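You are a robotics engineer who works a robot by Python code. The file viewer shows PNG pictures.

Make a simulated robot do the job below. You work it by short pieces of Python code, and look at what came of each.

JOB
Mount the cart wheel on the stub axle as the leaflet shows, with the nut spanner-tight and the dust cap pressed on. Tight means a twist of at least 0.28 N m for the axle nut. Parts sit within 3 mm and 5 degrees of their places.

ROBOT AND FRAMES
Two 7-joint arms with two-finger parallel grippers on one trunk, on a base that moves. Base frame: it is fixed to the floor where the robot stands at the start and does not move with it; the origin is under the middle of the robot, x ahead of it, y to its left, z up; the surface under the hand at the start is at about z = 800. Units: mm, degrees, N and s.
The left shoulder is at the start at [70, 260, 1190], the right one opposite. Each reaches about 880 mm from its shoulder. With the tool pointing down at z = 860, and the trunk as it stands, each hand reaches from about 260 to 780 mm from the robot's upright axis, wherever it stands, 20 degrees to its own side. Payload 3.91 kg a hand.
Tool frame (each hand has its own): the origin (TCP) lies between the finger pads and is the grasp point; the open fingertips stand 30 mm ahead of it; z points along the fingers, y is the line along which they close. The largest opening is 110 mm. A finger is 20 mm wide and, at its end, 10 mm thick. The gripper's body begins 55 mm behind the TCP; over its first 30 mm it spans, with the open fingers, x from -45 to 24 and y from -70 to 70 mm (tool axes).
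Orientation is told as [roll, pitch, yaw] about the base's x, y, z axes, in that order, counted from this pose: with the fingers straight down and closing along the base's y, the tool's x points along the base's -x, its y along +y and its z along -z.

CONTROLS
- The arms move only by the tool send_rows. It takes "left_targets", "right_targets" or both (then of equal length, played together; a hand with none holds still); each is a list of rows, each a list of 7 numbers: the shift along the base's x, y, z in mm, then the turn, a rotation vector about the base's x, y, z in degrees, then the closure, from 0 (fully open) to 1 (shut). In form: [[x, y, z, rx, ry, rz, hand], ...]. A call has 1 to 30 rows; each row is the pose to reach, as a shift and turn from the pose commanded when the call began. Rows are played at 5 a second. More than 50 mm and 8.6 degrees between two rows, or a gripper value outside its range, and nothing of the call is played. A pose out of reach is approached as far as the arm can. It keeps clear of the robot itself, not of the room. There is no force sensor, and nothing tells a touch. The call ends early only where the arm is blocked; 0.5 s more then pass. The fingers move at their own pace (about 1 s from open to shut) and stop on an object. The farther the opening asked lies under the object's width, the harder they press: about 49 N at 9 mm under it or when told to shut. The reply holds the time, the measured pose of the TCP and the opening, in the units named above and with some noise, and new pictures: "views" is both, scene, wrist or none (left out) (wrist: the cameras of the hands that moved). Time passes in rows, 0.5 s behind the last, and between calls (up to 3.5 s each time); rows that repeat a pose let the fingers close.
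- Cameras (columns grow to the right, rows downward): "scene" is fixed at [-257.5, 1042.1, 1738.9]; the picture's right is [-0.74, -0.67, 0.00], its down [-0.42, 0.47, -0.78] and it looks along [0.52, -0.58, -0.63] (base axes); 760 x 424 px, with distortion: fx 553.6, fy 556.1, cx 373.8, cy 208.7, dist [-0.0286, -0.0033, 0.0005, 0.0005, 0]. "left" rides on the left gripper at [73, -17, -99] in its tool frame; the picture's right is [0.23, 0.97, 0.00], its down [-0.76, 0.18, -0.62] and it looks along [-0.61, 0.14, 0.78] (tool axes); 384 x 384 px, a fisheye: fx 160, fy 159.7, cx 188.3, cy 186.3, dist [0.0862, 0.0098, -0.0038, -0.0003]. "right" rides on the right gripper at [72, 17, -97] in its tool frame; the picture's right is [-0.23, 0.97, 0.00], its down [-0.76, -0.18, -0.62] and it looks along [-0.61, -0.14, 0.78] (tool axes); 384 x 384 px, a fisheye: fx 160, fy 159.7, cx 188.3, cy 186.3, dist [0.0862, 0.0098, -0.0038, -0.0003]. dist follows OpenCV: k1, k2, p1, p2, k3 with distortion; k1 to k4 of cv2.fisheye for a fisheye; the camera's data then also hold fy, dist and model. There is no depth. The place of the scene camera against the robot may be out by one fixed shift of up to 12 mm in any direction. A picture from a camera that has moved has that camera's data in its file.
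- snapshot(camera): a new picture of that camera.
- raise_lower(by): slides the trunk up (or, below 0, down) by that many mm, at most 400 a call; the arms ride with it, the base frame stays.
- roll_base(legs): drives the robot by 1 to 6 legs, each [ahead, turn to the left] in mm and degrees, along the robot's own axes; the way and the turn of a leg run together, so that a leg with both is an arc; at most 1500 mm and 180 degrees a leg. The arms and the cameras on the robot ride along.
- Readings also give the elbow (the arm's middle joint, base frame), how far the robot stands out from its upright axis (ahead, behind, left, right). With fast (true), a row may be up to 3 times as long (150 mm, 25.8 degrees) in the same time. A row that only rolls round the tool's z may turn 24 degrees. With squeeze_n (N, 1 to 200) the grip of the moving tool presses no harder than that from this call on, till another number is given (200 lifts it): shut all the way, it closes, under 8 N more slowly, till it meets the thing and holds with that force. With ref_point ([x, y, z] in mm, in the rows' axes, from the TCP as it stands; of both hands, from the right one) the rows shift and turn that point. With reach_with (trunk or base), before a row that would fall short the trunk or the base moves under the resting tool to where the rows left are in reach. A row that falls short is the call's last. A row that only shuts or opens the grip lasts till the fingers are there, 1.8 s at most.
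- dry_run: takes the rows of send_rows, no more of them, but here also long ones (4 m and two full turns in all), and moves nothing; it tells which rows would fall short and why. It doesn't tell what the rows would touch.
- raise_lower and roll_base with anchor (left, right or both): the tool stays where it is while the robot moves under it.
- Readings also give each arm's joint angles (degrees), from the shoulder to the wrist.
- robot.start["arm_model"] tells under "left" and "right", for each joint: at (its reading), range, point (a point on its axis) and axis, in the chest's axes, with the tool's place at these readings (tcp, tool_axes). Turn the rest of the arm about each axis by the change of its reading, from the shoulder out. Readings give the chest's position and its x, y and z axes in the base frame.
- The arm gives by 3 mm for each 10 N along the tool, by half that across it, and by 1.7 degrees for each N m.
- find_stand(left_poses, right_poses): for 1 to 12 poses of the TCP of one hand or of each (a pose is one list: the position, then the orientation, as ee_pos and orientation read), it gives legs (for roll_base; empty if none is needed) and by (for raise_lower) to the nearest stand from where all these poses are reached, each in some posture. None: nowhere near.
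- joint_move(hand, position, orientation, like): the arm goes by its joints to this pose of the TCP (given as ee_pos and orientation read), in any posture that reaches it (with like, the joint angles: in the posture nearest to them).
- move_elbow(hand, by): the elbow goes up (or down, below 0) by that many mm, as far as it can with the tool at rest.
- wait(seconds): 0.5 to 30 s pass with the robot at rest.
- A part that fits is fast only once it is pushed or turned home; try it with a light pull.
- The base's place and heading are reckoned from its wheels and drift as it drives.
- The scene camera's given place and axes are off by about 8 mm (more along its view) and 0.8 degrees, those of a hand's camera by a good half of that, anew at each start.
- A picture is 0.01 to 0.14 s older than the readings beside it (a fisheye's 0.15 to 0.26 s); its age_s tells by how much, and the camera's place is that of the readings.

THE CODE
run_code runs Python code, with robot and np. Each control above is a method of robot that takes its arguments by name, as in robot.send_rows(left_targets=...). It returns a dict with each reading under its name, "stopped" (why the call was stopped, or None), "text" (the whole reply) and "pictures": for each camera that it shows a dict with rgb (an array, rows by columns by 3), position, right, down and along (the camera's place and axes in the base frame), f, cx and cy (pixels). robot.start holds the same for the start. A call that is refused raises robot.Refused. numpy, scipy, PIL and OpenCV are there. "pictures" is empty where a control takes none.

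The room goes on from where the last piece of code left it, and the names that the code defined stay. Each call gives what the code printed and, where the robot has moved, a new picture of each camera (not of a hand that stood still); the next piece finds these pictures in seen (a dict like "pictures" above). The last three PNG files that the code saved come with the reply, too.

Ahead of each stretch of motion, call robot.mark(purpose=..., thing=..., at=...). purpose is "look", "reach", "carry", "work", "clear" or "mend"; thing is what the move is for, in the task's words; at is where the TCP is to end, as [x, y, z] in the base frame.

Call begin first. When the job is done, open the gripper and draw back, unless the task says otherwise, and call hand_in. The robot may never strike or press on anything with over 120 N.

Request:
begin()

```text
The code runs in /workdir/runs/start0.
time_s: 0.0
left_ee_pos: [392.4, 434.0, 1183.0]
left_orientation: [0.0, 0.1, -0.1]
left_width: 109.9
left_joint angles: [-10.4, 137.0, 21.8, 116.0, -70.7, 42.9, 137.5]
left_elbow: [149.4, 509.6, 1462.8]
right_ee_pos: [314.1, 39.5, 1219.7]
right_orientation: [-0.1, 0.1, -0.2]
right_width: 109.9
right_joint angles: [137.0, -2.5, -80.4, 106.1, -79.6, 46.5, -152.7]
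right_elbow: [321.5, -212.9, 1469.8]
trunk travel left (down, up): [-700.0, 240.0]
robot x, y, heading: [0.1, 4.0, 0.3]
stands out: [446.0, 284.0, 593.0, 323.0]
chest position: [-0.4, 1.0, 1190.6]
chest axes: [[1.0, 0.0, -0.0001], [0.0, 1.0, -0.0002], [0.0001, 0.0002, 1.0]]
at 0 s; pictures: scene, right, left
```

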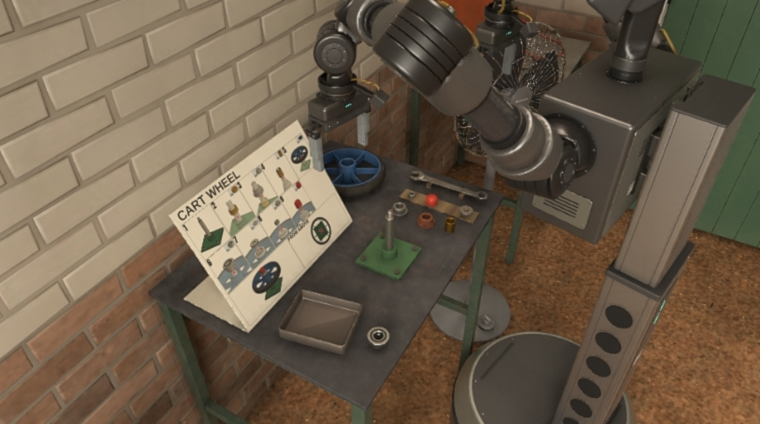

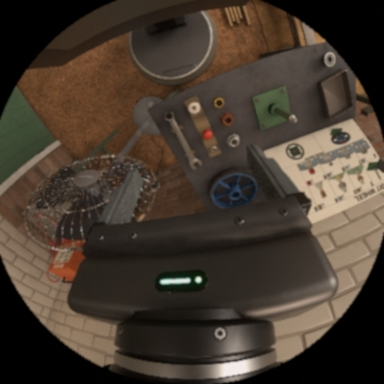

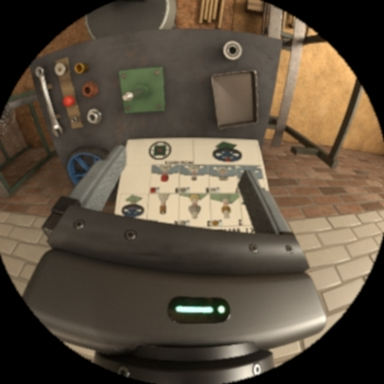

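```python
import numpy as np, cv2
from PIL import Image
st=robot.start
print(st.keys())
for k,v in st['pictures'].items():
    print(k,{a:(b if a!='rgb' else b.shape) for a,b in v.items()})
print(st['arm_model'])
def crop(rgb,box,s,name):
    im=Image.fromarray(rgb).crop(box); im=im.resize((int(im.width*s),int(im.height*s)),Image.BICUBIC); im.save(name)
P=st['pictures']
crop(P['scene']['rgb'],(150,110,370,340),5,'a.png')
crop(P['scene']['rgb'],(300,130,510,360),5,'b.png')
crop(P['left']['rgb'],(20,20,290,240),5,'c.png')
```

```text
dict_keys(['stopped', 'text', 'time_s', 'left_ee_pos', 'left_orientation', 'left_width', 'left_joint angles', 'left_elbow', 'right_ee_pos', 'right_orientation', 'right_width', 'right_joint angles', 'right_elbow', 'trunk travel left (down, up)', 'robot x, y, heading', 'stands out', 'chest position', 'chest axes', 'pictures', 'arm_model'])
scene {'position': array([-257.5, 1042.1, 1738.9]), 'right': array([-0.7446, -0.6676,  0.    ]), 'down': array([-0.4183,  0.4665, -0.7793]), 'along': array([ 0.5203, -0.5803, -0.6266]), 'f': 553.6, 'cx': 373.8, 'cy': 208.7, 'fy': 556.1, 'dist': array([-0.0286, -0.0033,  0.0005,  0.0005,  0.    ]), 'model': 'radial', 'age_s': 0.11, 'rgb': (424, 760, 3)}
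right {'position': array([ 242.7,   57.3, 1315.7]), 'right': array([2.277e-01, 9.737e-01, 1.000e-04]), 'down': array([ 0.762 , -0.1782,  0.6226]), 'along': array([ 0.6062, -0.1417, -0.7826]), 'f': 160.0, 'cx': 188.3, 'cy': 186.3, 'fy': 159.7, 'dist': array([ 0.0862,  0.0098, -0.0038, -0.0003]), 'model': 'fisheye', 'age_s': 0.19, 'rgb': (384, 384, 3)}
left {'position': array([ 319. ,  417.8, 1282.8]), 'right': array([-2.273e-01,  9.739e-01, -1.000e-04]), 'down': array([0.7611, 0.1777, 0.6237]), 'along': array([ 0.6074,  0.1416, -0.7816]), 'f': 160.0, 'cx': 188.3, 'cy': 186.3, 'fy': 159.7, 'dist': array([ 0.0862,  0.0098, -0.0038, -0.0003]), 'model': 'fisheye', 'age_s': 0.216, 'rgb': (384, 384, 3)}
{'left': {'at': [-10.44, 136.96, 21.77, 115.98, -70.65, 42.94, 137.51], 'range': [[-66.0, 170.0], [-23.0, 147.0], [-147.0, 147.0], [2.0, 144.0], [-84.0, 84.0], [-115.0, 115.0], [-172.0, 172.0]], 'point': [[69.9, 187.5, 0.1], [69.9, 259.9, 0.1], [84.9, 337.4, 81.8], [149.7, 509.7, 274.7], [353.0, 399.1, 239.6], [392.0, 434.8, 182.9], [392.0, 434.9, 127.9]], 'axis': [[0.0, -1.0, -0.0002], [0.9835, 0.0, -0.181], [-0.1323, -0.6823, -0.719], [0.25, 0.6789, -0.6903], [-0.5391, -0.4946, -0.6817], [-0.676, 0.7369, 0.0], [-0.0004, -0.0004, 1.0]], 'slides': [False, False, False, False, False, False, False], 'tcp': [392.0, 434.9, -7.1], 'tool_axes': [[-1.0, -0.0008, -0.0004], [-0.0008, 1.0, 0.0004], [0.0004, 0.0004, -1.0]]}, 'right': {'at': [137.05, -2.53, -80.39, 106.08, -79.63, 46.5, -152.68], 'range': [[-66.0, 170.0], [-23.0, 147.0], [-147.0, 147.0], [2.0, 144.0], [-84.0, 84.0], [-115.0, 115.0], [-172.0, 172.0]], 'point': [[69.9, -188.0, 0.0], [69.9, -260.4, 0.0], [147.1, -255.4, 83.0], [322.7, -213.2, 279.3], [264.1, 13.4, 273.1], [314.0, 39.1, 219.7], [314.0, 39.2, 164.7]], 'axis': [[0.0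, -1.0, -0.0002], [0.732, 0.0001, -0.6813], [0.6806, 0.044, 0.7313], [-0.7167, -0.167, 0.6771], [0.6119, 0.3151, 0.7255], [-0.458, 0.8889, 0.0003], [0.0001, 0.0004, -1.0]], 'slides': [False, False, False, False, False, False, False], 'tcp': [314.1, 39.2, 29.7], 'tool_axes': [[-1.0, 0.001, -0.0001], [0.001, 1.0, 0.0004], [0.0001, 0.0004, -1.0]]}}
at 0 s; pictures: a.png, b.png, c.png
```

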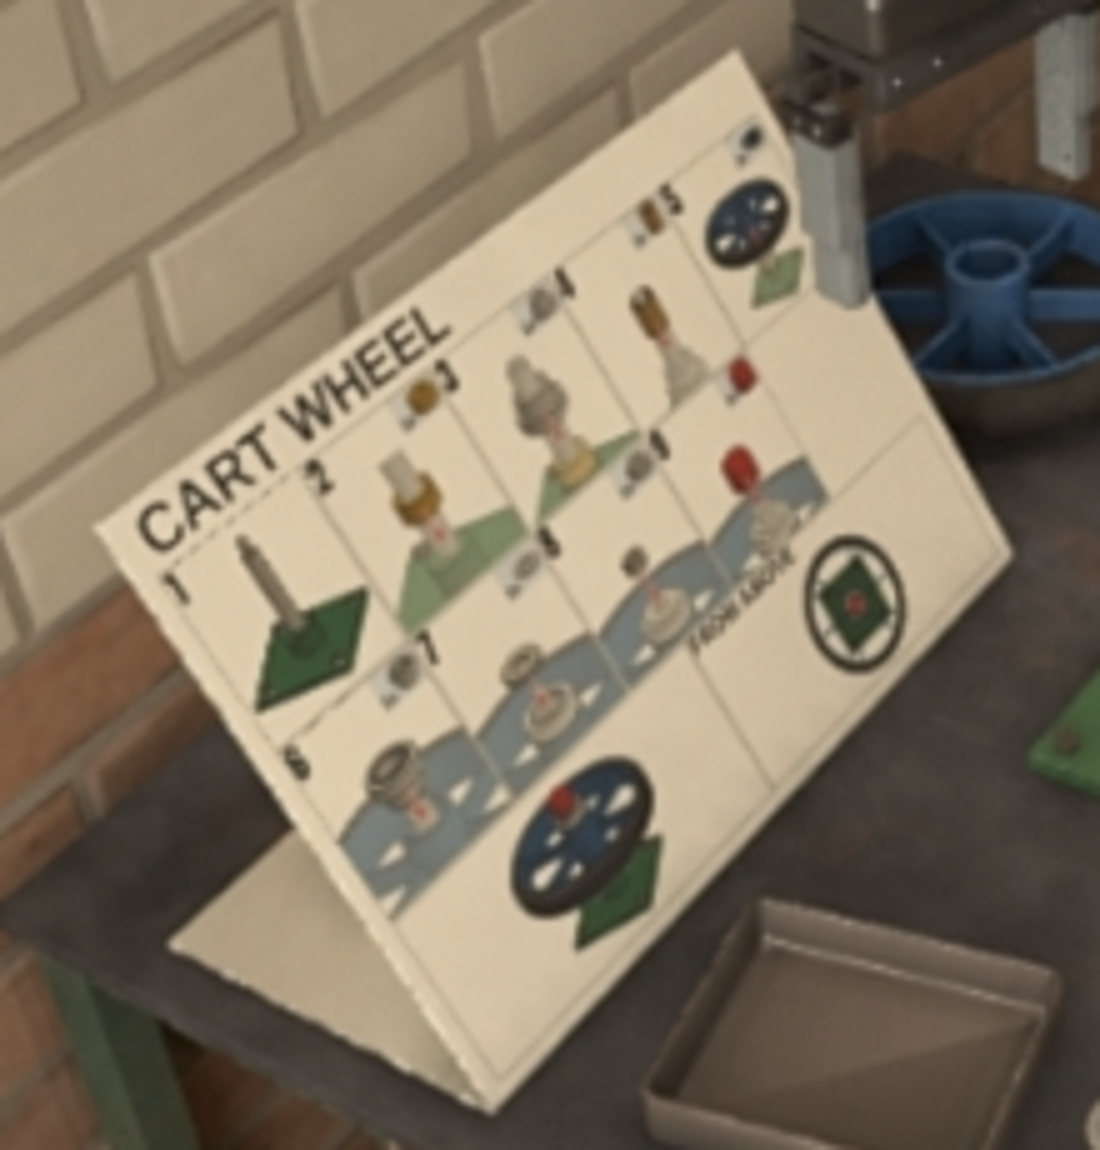

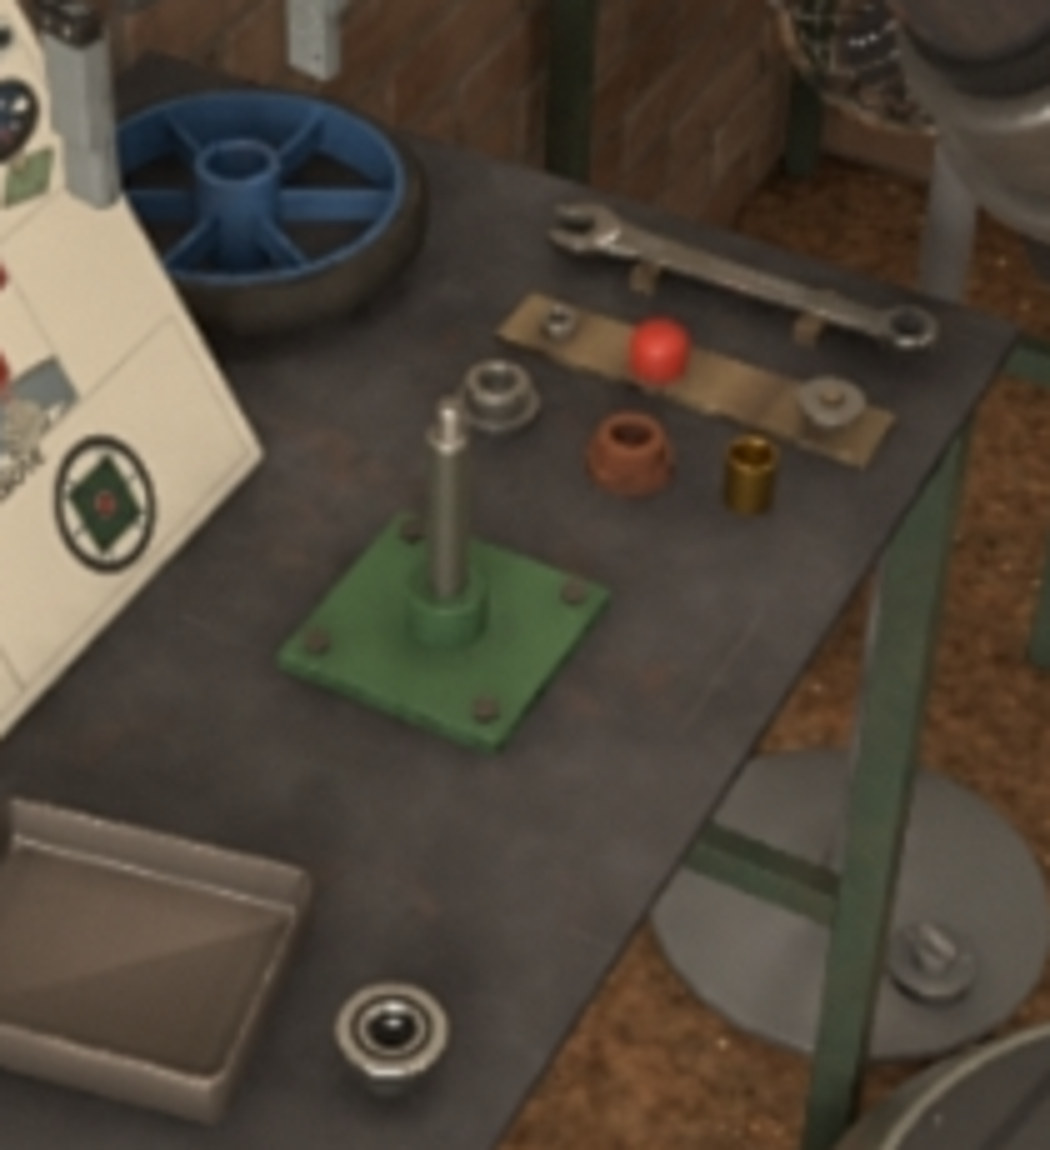

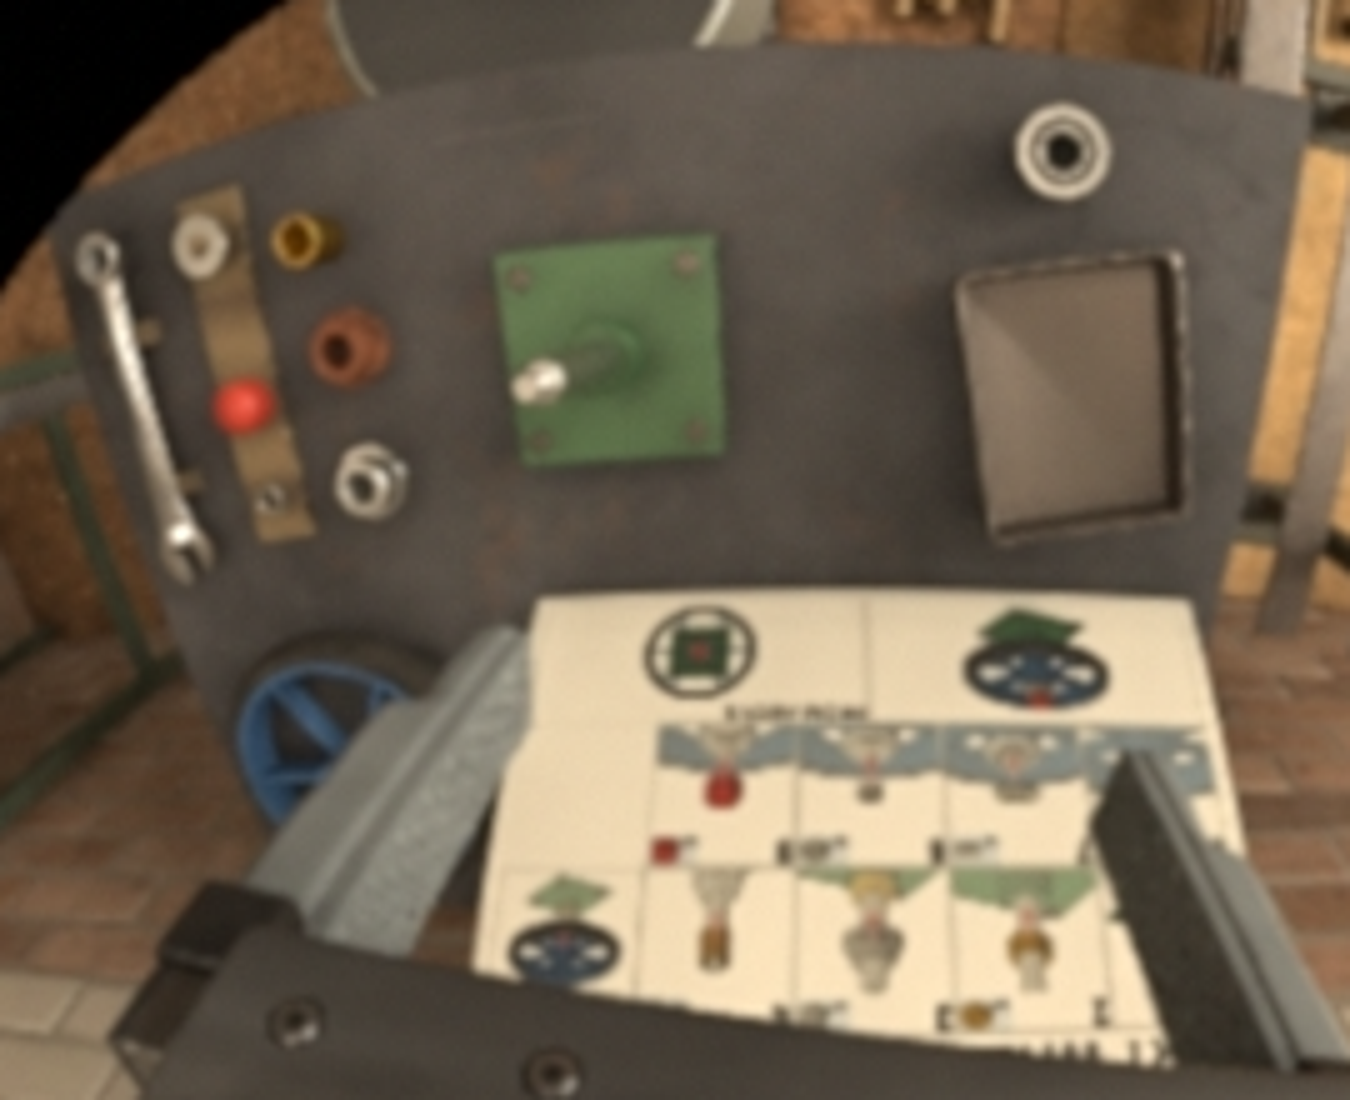

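```python
from scipy.spatial.transform import Rotation as Rot
def avg(cam,n=6):
    ps=[robot.snapshot(camera=cam)['pictures'][cam] for i in range(n)]
    p=dict(ps[-1]); p['rgb']=np.clip(np.mean([q['rgb'].astype(float) for q in ps],0),0,255).astype(np.uint8)
    for k in ('position','right','down','along'): p[k]=np.mean([q[k] for q in ps],0)
    return p
def Rc(p):
    M=np.array([p['right'],p['down'],p['along']],float); u,s,vt=np.linalg.svd(M); return u@vt
def Kc(p): return np.array([[p['f'],0,p['cx']],[0,p['fy'],p['cy']],[0,0,1.]])
def proj(p,X):
    X=np.asarray(X,float); sh=X.shape[:-1]; Xc=(X.reshape(-1,3)-p['position'])@Rc(p).T
    d=p['dist']
    if p['model']=='fisheye':
        r=np.hypot(Xc[:,0],Xc[:,1])+1e-12; th=np.arctan2(r,Xc[:,2]); td=th*(1+d[0]*th**2+d[1]*th**4+d[2]*th**6+d[3]*th**8)
        x=td*Xc[:,0]/r; y=td*Xc[:,1]/r
    else:
        a=Xc[:,0]/Xc[:,2]; b=Xc[:,1]/Xc[:,2]; r2=a*a+b*b; k=1+d[0]*r2+d[1]*r2**2+d[4]*r2**3
        x=a*k+2*d[2]*a*b+d[3]*(r2+2*a*a); y=b*k+d[2]*(r2+2*b*b)+2*d[3]*a*b
    return np.stack([x*p['f']+p['cx'],y*p['fy']+p['cy']],-1).reshape(sh+(2,))
def ray(p,uv):
    x=(uv[0]-p['cx'])/p['f']; y=(uv[1]-p['cy'])/p['fy']; d=p['dist']
    if p['model']=='fisheye':
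        td=np.hypot(x,y); th=td
        for i in range(30): th=td/(1+d[0]*th**2+d[1]*th**4+d[2]*th**6+d[3]*th**8)
        v=np.array([np.sin(th)*x/td,np.sin(th)*y/td,np.cos(th)])
    else:
        q=cv2.undistortPoints(np.array([[uv]],float),Kc(p),np.array(d,float))[0,0]; v=np.array([q[0],q[1],1.]); v/=np.linalg.norm(v)
    return Rc(p).T@v
def onz(p,uv,z):
    r=ray(p,uv); return p['position']+r*(z-p['position'][2])/r[2]
def tri(obs):
    A=np.zeros((3,3));b=np.zeros(3)
    for p,uv in obs:
        r=ray(p,uv);M=np.eye(3)-np.outer(r,r);A+=M;b+=M@p['position']
    X=np.linalg.solve(A,b); return X,[np.round(proj(p,X)-uv,1) for p,uv in obs]
def plane_view(p,O,U,V,w,h,s,interp=cv2.INTER_CUBIC):
    a,b=np.meshgrid((np.arange(int(w*s))+.5)/s,(np.arange(int(h*s))+.5)/s)
    X=np.asarray(O)+a[...,None]*np.asarray(U)+b[...,None]*np.asarray(V)
    uv=proj(p,X).astype(np.float32)
    return cv2.remap(p['rgb'],uv[...,0],uv[...,1],interp)
S0=avg('scene',10);L0=avg('left',10);R0=avg('right',10)
src=np.float32([[150+95/5,110+525/5],[150+737/5,110+48/5],[150+1014/5,110+555/5],[150+490/5,110+1114/5]])-0.5
H=cv2.getPerspectiveTransform(src,np.float32([[0,0],[1500,0],[1500,1060],[0,1060]]))
w=cv2.warpPerspective(S0['rgb'],H,(1500,1060),flags=cv2.INTER_LANCZOS4)
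Image.fromarray(w).save('a.png')
crop(R0['rgb'],(150,40,370,230),6,'b.png')
crop(S0['rgb'],(370,160,500,250),10,'c.png')
```

```text
at 0 s; pictures: a.png, b.png, c.png
```

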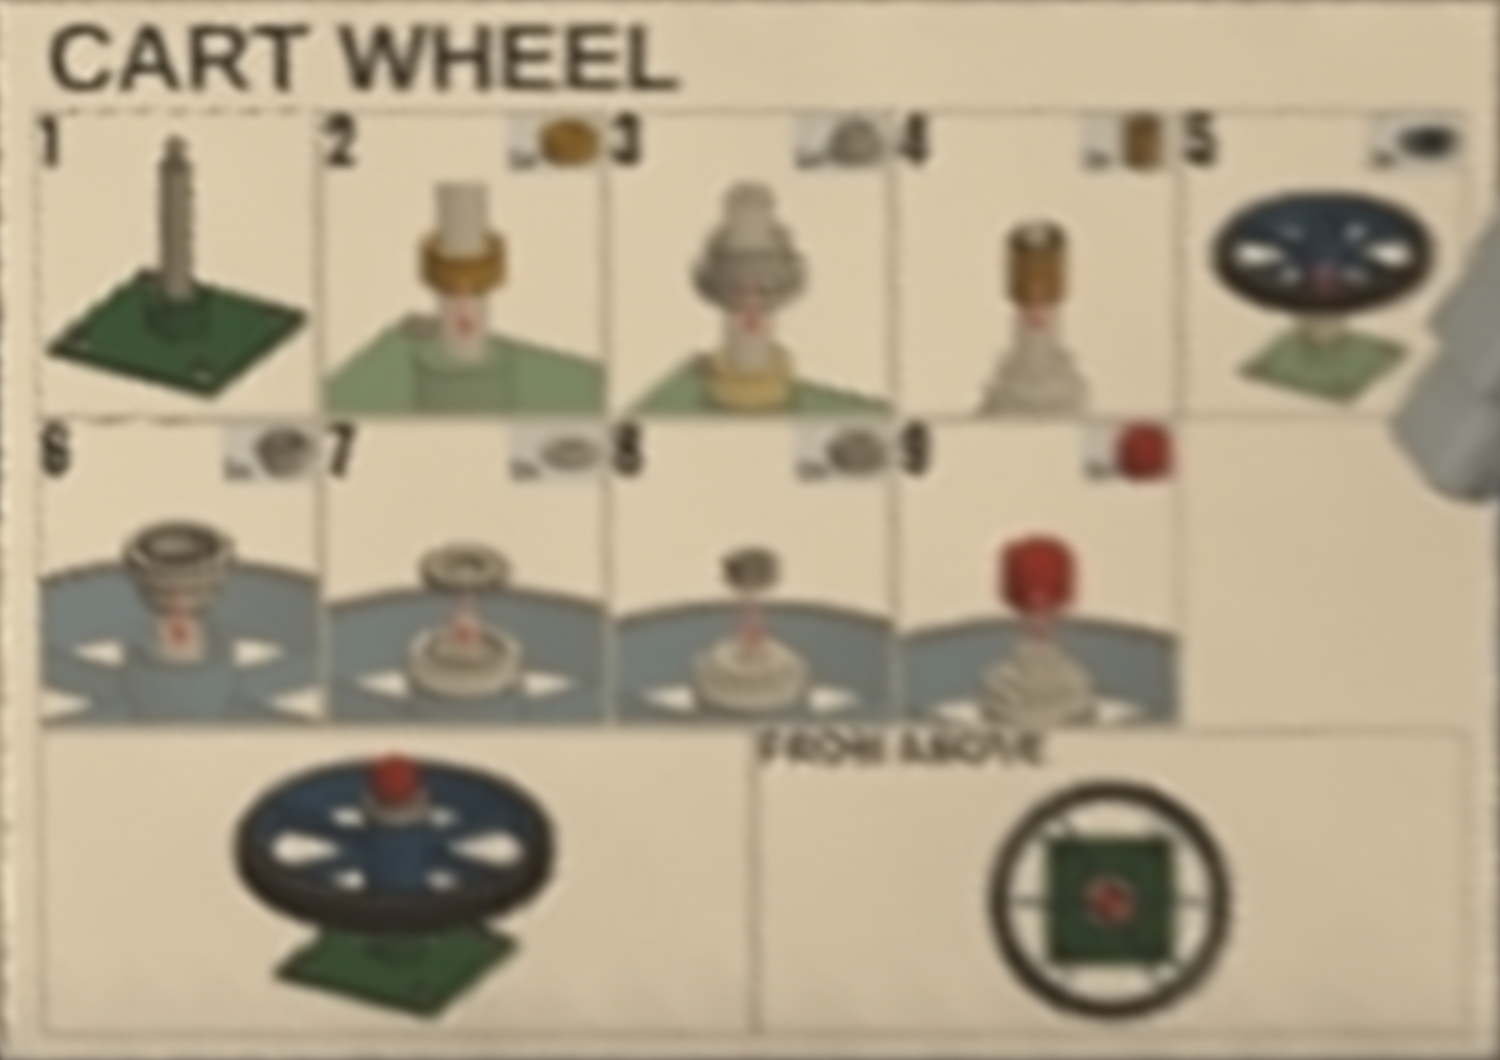

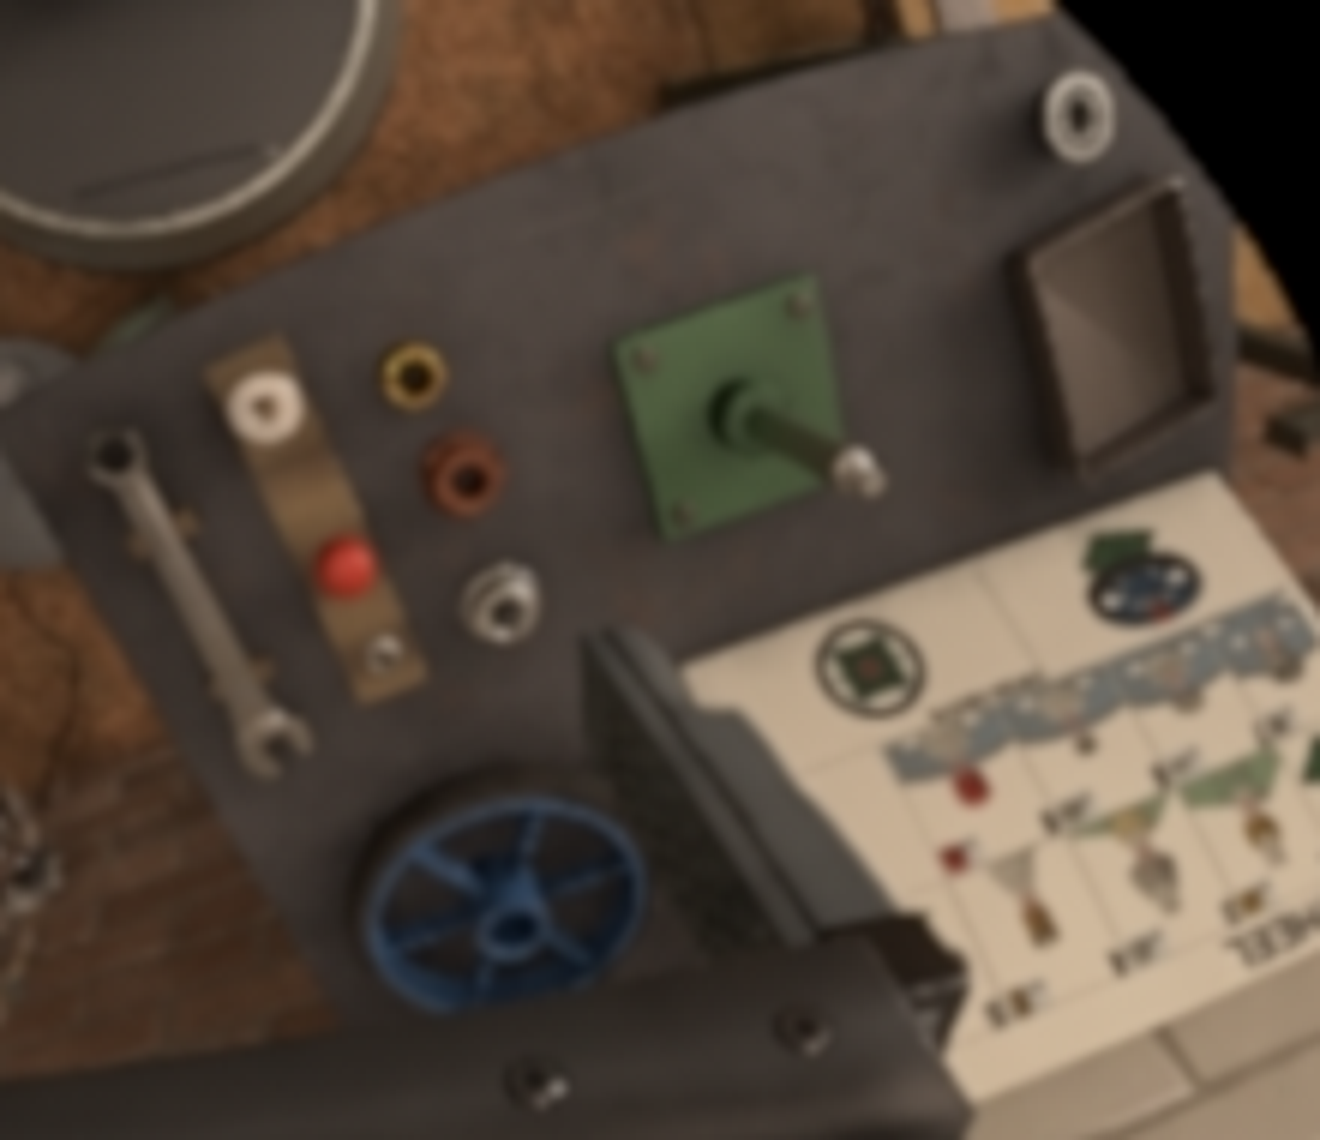

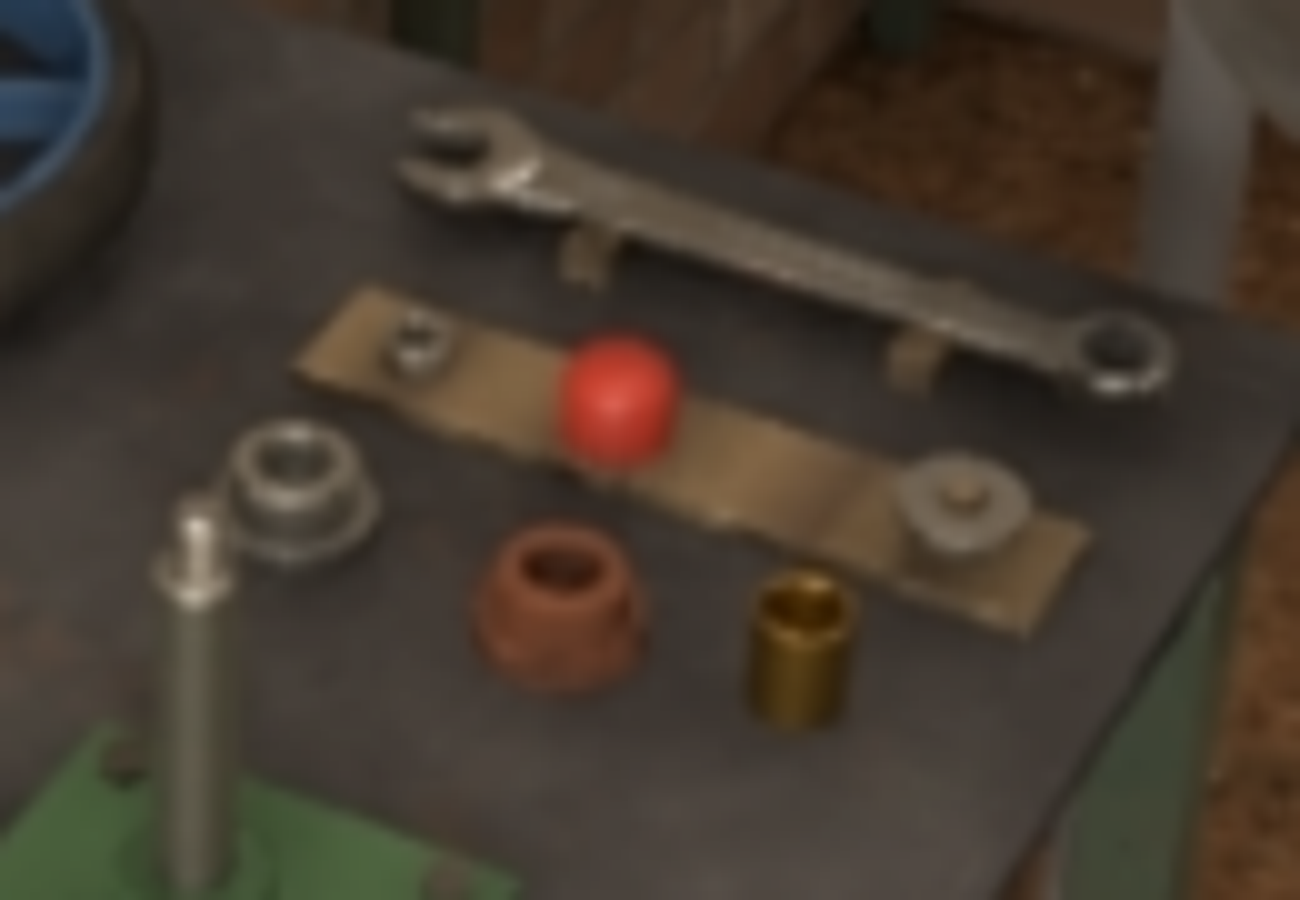

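```python
def sC(x,y): return (370+x/10-.5,160+y/10-.5)
def sB(x,y): return (300+x/5-.5,130+y/5-.5)
def rB(x,y): return (150+x/6-.5,40+y/6-.5)
def lC(x,y): return (20+x/5-.5,20+y/5-.5)
F={'sleeve_top':(sC(803,603),rB(413,377),lC(296,240)),
'cone_top':(sC(563,566),rB(469,481),lC(338,351)),
'brgA_top':(sC(295,460),rB(503,610),lC(363,487)),
'washer':(sC(963,497),rB(265,407),lC(198,245)),
'nut':(sC(420,333),rB(383,654),lC(269,499)),
'cap':(sC(618,395),rB(346,567),lC(244,405)),
'ring':(sC(1120,347),rB(115,455),lC(97,256)),
'jaw':(sC(455,145),rB(277,748),lC(187,555)),
'brgB_top':(sB(392,1027),rB(1079,116),lC(1063,152)),
'axle_tip':(sC(198,508),rB(872,483),lC(522,388)),
'axle_sh':(sC(196,573),rB(853,469),lC(545,378)),
'bolt1':(sB(574,591),rB(645,358),lC(519,278)),
'bolt2':(sB(484,709),rB(800,304),lC(686,262)),
'bolt4':(sB(411,531),rB(683,514),lC(540,440)),
'pl1':(sB(611,594),rB(613,341),lC(494,255)),
'pl2':(sB(498,740),rB(817,275),lC(716,235)),
'pl4':(sB(400,513),rB(668,545),lC(524,466)),
'leafBR':(sB(262,455),rB(680,668),lC(538,598)),
'leafBL':((150+490/5-.5,110+1114/5-.5),rB(1214,474),lC(1190,600)),
'strip1':(sC(1030,628),rB(283,335),lC(240,185)),
'strip2':(sC(292,365),rB(428,680),lC(315,533)),
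}
np.set_printoptions(precision=1,suppress=True,linewidth=160)
for k,(s,r,l) in F.items():
    print(k,*tri([(S0,s),(R0,r),(L0,l)]),' LR:',tri([(R0,r),(L0,l)])[0])
print('wheel hub',tri([(S0,sB(236,160)),(R0,rB(511,928))]))
for nm,uv in dict(TL=(150+95/5,110+525/5),TR=(150+737/5,110+48/5)).items(): print(nm,onz(S0,uv,1000),onz(S0,uv,1050))
ims=[plane_view(p,[700,600,800],[0,-1,0],[-1,0,0],700,500,1.4) for p in (S0,L0,R0)]
for n,i in zip('abc',ims): Image.fromarray(i).save(n+'.png')
```

```text
sleeve_top [329.6 118.8 837.3] [array([-5.5, -0.7]), array([-1.9, -1.4]), array([-1. , -2.7])]  LR: [335.6 123.4 838.4]
cone_top [389.  141.1 831. ] [array([-5.4, -0.9]), array([-1.4, -1. ]), array([-1.4, -3.1])]  LR: [395.6 145.1 829.2]
brgA_top [467.  153.8 830.9] [array([-4.9, -0.5]), array([-0.6, -0.2]), array([-1.9, -3.4])]  LR: [475.4 156.9 823.7]
washer [331.7  45.4 827. ] [array([-5.9, -0.8]), array([-2.4, -1.1]), array([-0.6, -3. ])]  LR: [338.1  51.2 830.7]
nut [481.7  84.1 827.2] [array([-5.1, -0.9]), array([-0.9, -0.1]), array([-1.4, -3.5])]  LR: [490.1  86.9 822.5]
cap [424.6  71.5 827.6] [array([-5.4, -0.7]), array([-1.4, -0.7]), array([-1.4, -3.2])]  LR: [431.9  75.1 824.9]
ring [336.4 -33.3 828.4] [array([-6.3, -0.5]), array([-2.8, -1.2]), array([-0.7, -2.8])]  LR: [343.  -25.8 832.9]
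jaw [525.4  14.6 832.4] [array([-4.9, -0.8]), array([-0.8, -0.1]), array([-1.5, -3.2])]  LR: [534.6  16.3 826.9]
brgB_top [228.  502.5 825.5] [array([-4.7, -0.7]), array([-0.1, -2. ]), array([-1.8, -1.3])]  LR: [231.5 507.9 821.4]
axle_tip [378.5 295.1 948.2] [array([-4.5, -0.9]), array([-0.7, -1.2]), array([-2. , -3.1])]  LR: [383.8 299.1 945.6]
axle_sh [377.3 297.3 930.1] [array([-4.6, -0.5]), array([-0.5, -1.4]), array([-2.5, -2.7])]  LR: [382.9 301.9 925.6]
bolt1 [343.  242.7 818.6] [array([-5.1, -0.7]), array([-1.1, -1.2]), array([-1.4, -2.7])]  LR: [348.6 246.7 816.4]
bolt2 [323.9 331.4 817.2] [array([-4.7, -0.8]), array([-0.8, -1.4]), array([-1.3, -2.2])]  LR: [328.9 335.5 814.7]
bolt4 [430.7 262.2 819.5] [array([-4.6, -1. ]), array([-0.6, -0.9]), array([-1.5, -2.6])]  LR: [437.5 266.1 814.8]
pl1 [332.4 226.9 813.7] [array([-5.1, -1.1]), array([-1.5, -1.4]), array([-0.8, -2.6])]  LR: [338.  230.7 815. ]
pl2 [308.1 342.7 815.7] [array([-5.5, -0.7]), array([-0.7, -2. ]), array([-2. , -2.1])]  LR: [313.7 347.7 811.4]
pl4 [447.3 253.3 817.6] [array([-5. , -1.5]), array([-0.7, -1.1]), array([-1.3, -2.8])]  LR: [454.5 257.1 814.4]
leafBR [530.7 264.6 815.2] [array([-4.2, -1.2]), array([-0.1, -0.4]), array([-1.5, -2.8])]  LR: [539.9 268.2 807.9]
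leafBL [444.  669.4 810.6] [array([-3.5, -1.4]), array([ 0.7, -1.2]), array([-1.8, -1.2])]  LR: [452.7 685.7 794.9]
strip1 [299.3  61.3 809.7] [array([-6.5, -0.6]), array([-2.7, -1.9]), array([-0.9, -2.6])]  LR: [306.3  67.6 813.6]
strip2 [506.5 108.9 817.8] [array([-5.1, -0.9]), array([-0.7, -0.6]), array([-1.8, -3. ])]  LR: [516.1 111.5 811. ]
wheel hub (array([656.4, 137.4, 876.6]), [array([-0.4, -0.5]), array([-0.1, -0.5])])
TL [ 663.8  662.  1000. ] [ 601.4  687.7 1050. ]
TR [ 759.6  212.8 1000. ] [ 690.8  268.9 1050. ]
at 0 s; pictures: a.png, b.png, c.png
```

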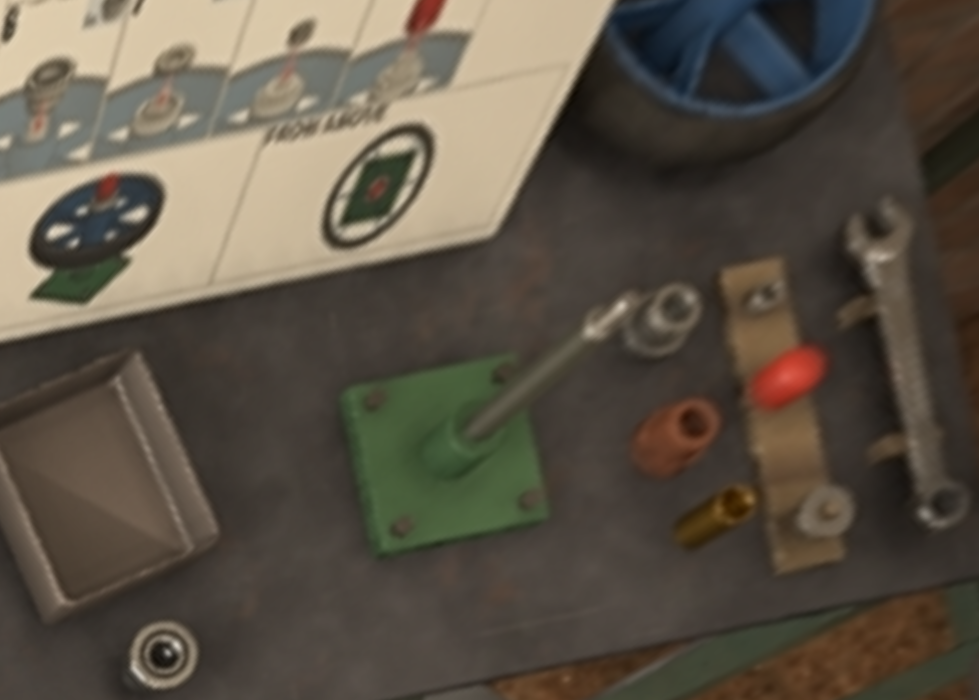

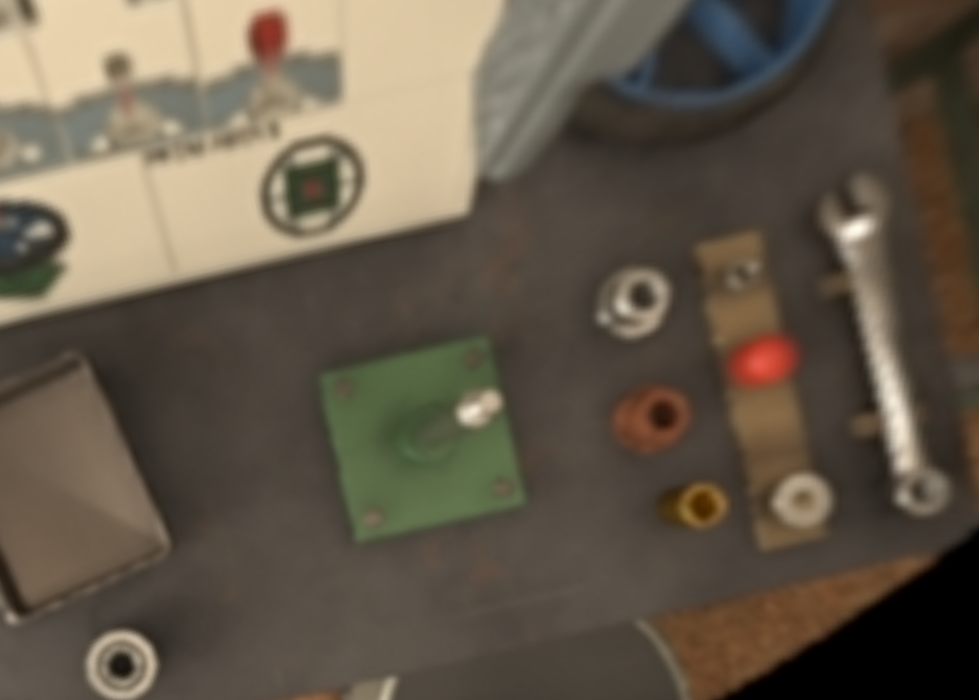

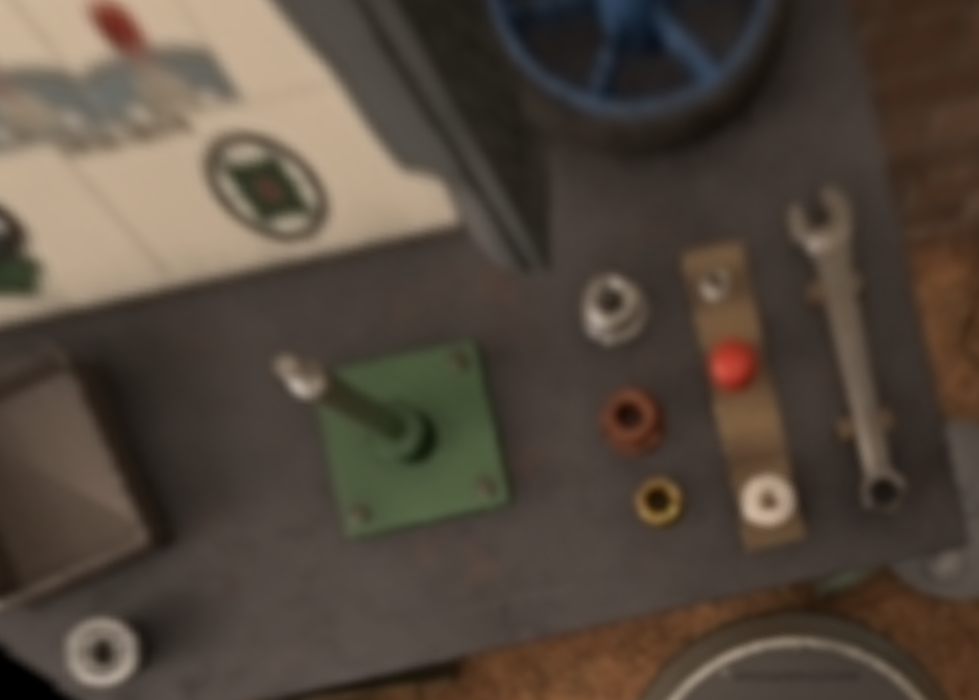

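```python
crop(S0['rgb'],(0,0,760,424),2.4,'a.png')
crop(R0['rgb'],(0,0,384,300),4,'b.png')
crop(L0['rgb'],(0,0,384,260),4,'c.png')
```

```text
at 0 s; pictures: a.png, b.png, c.png
```

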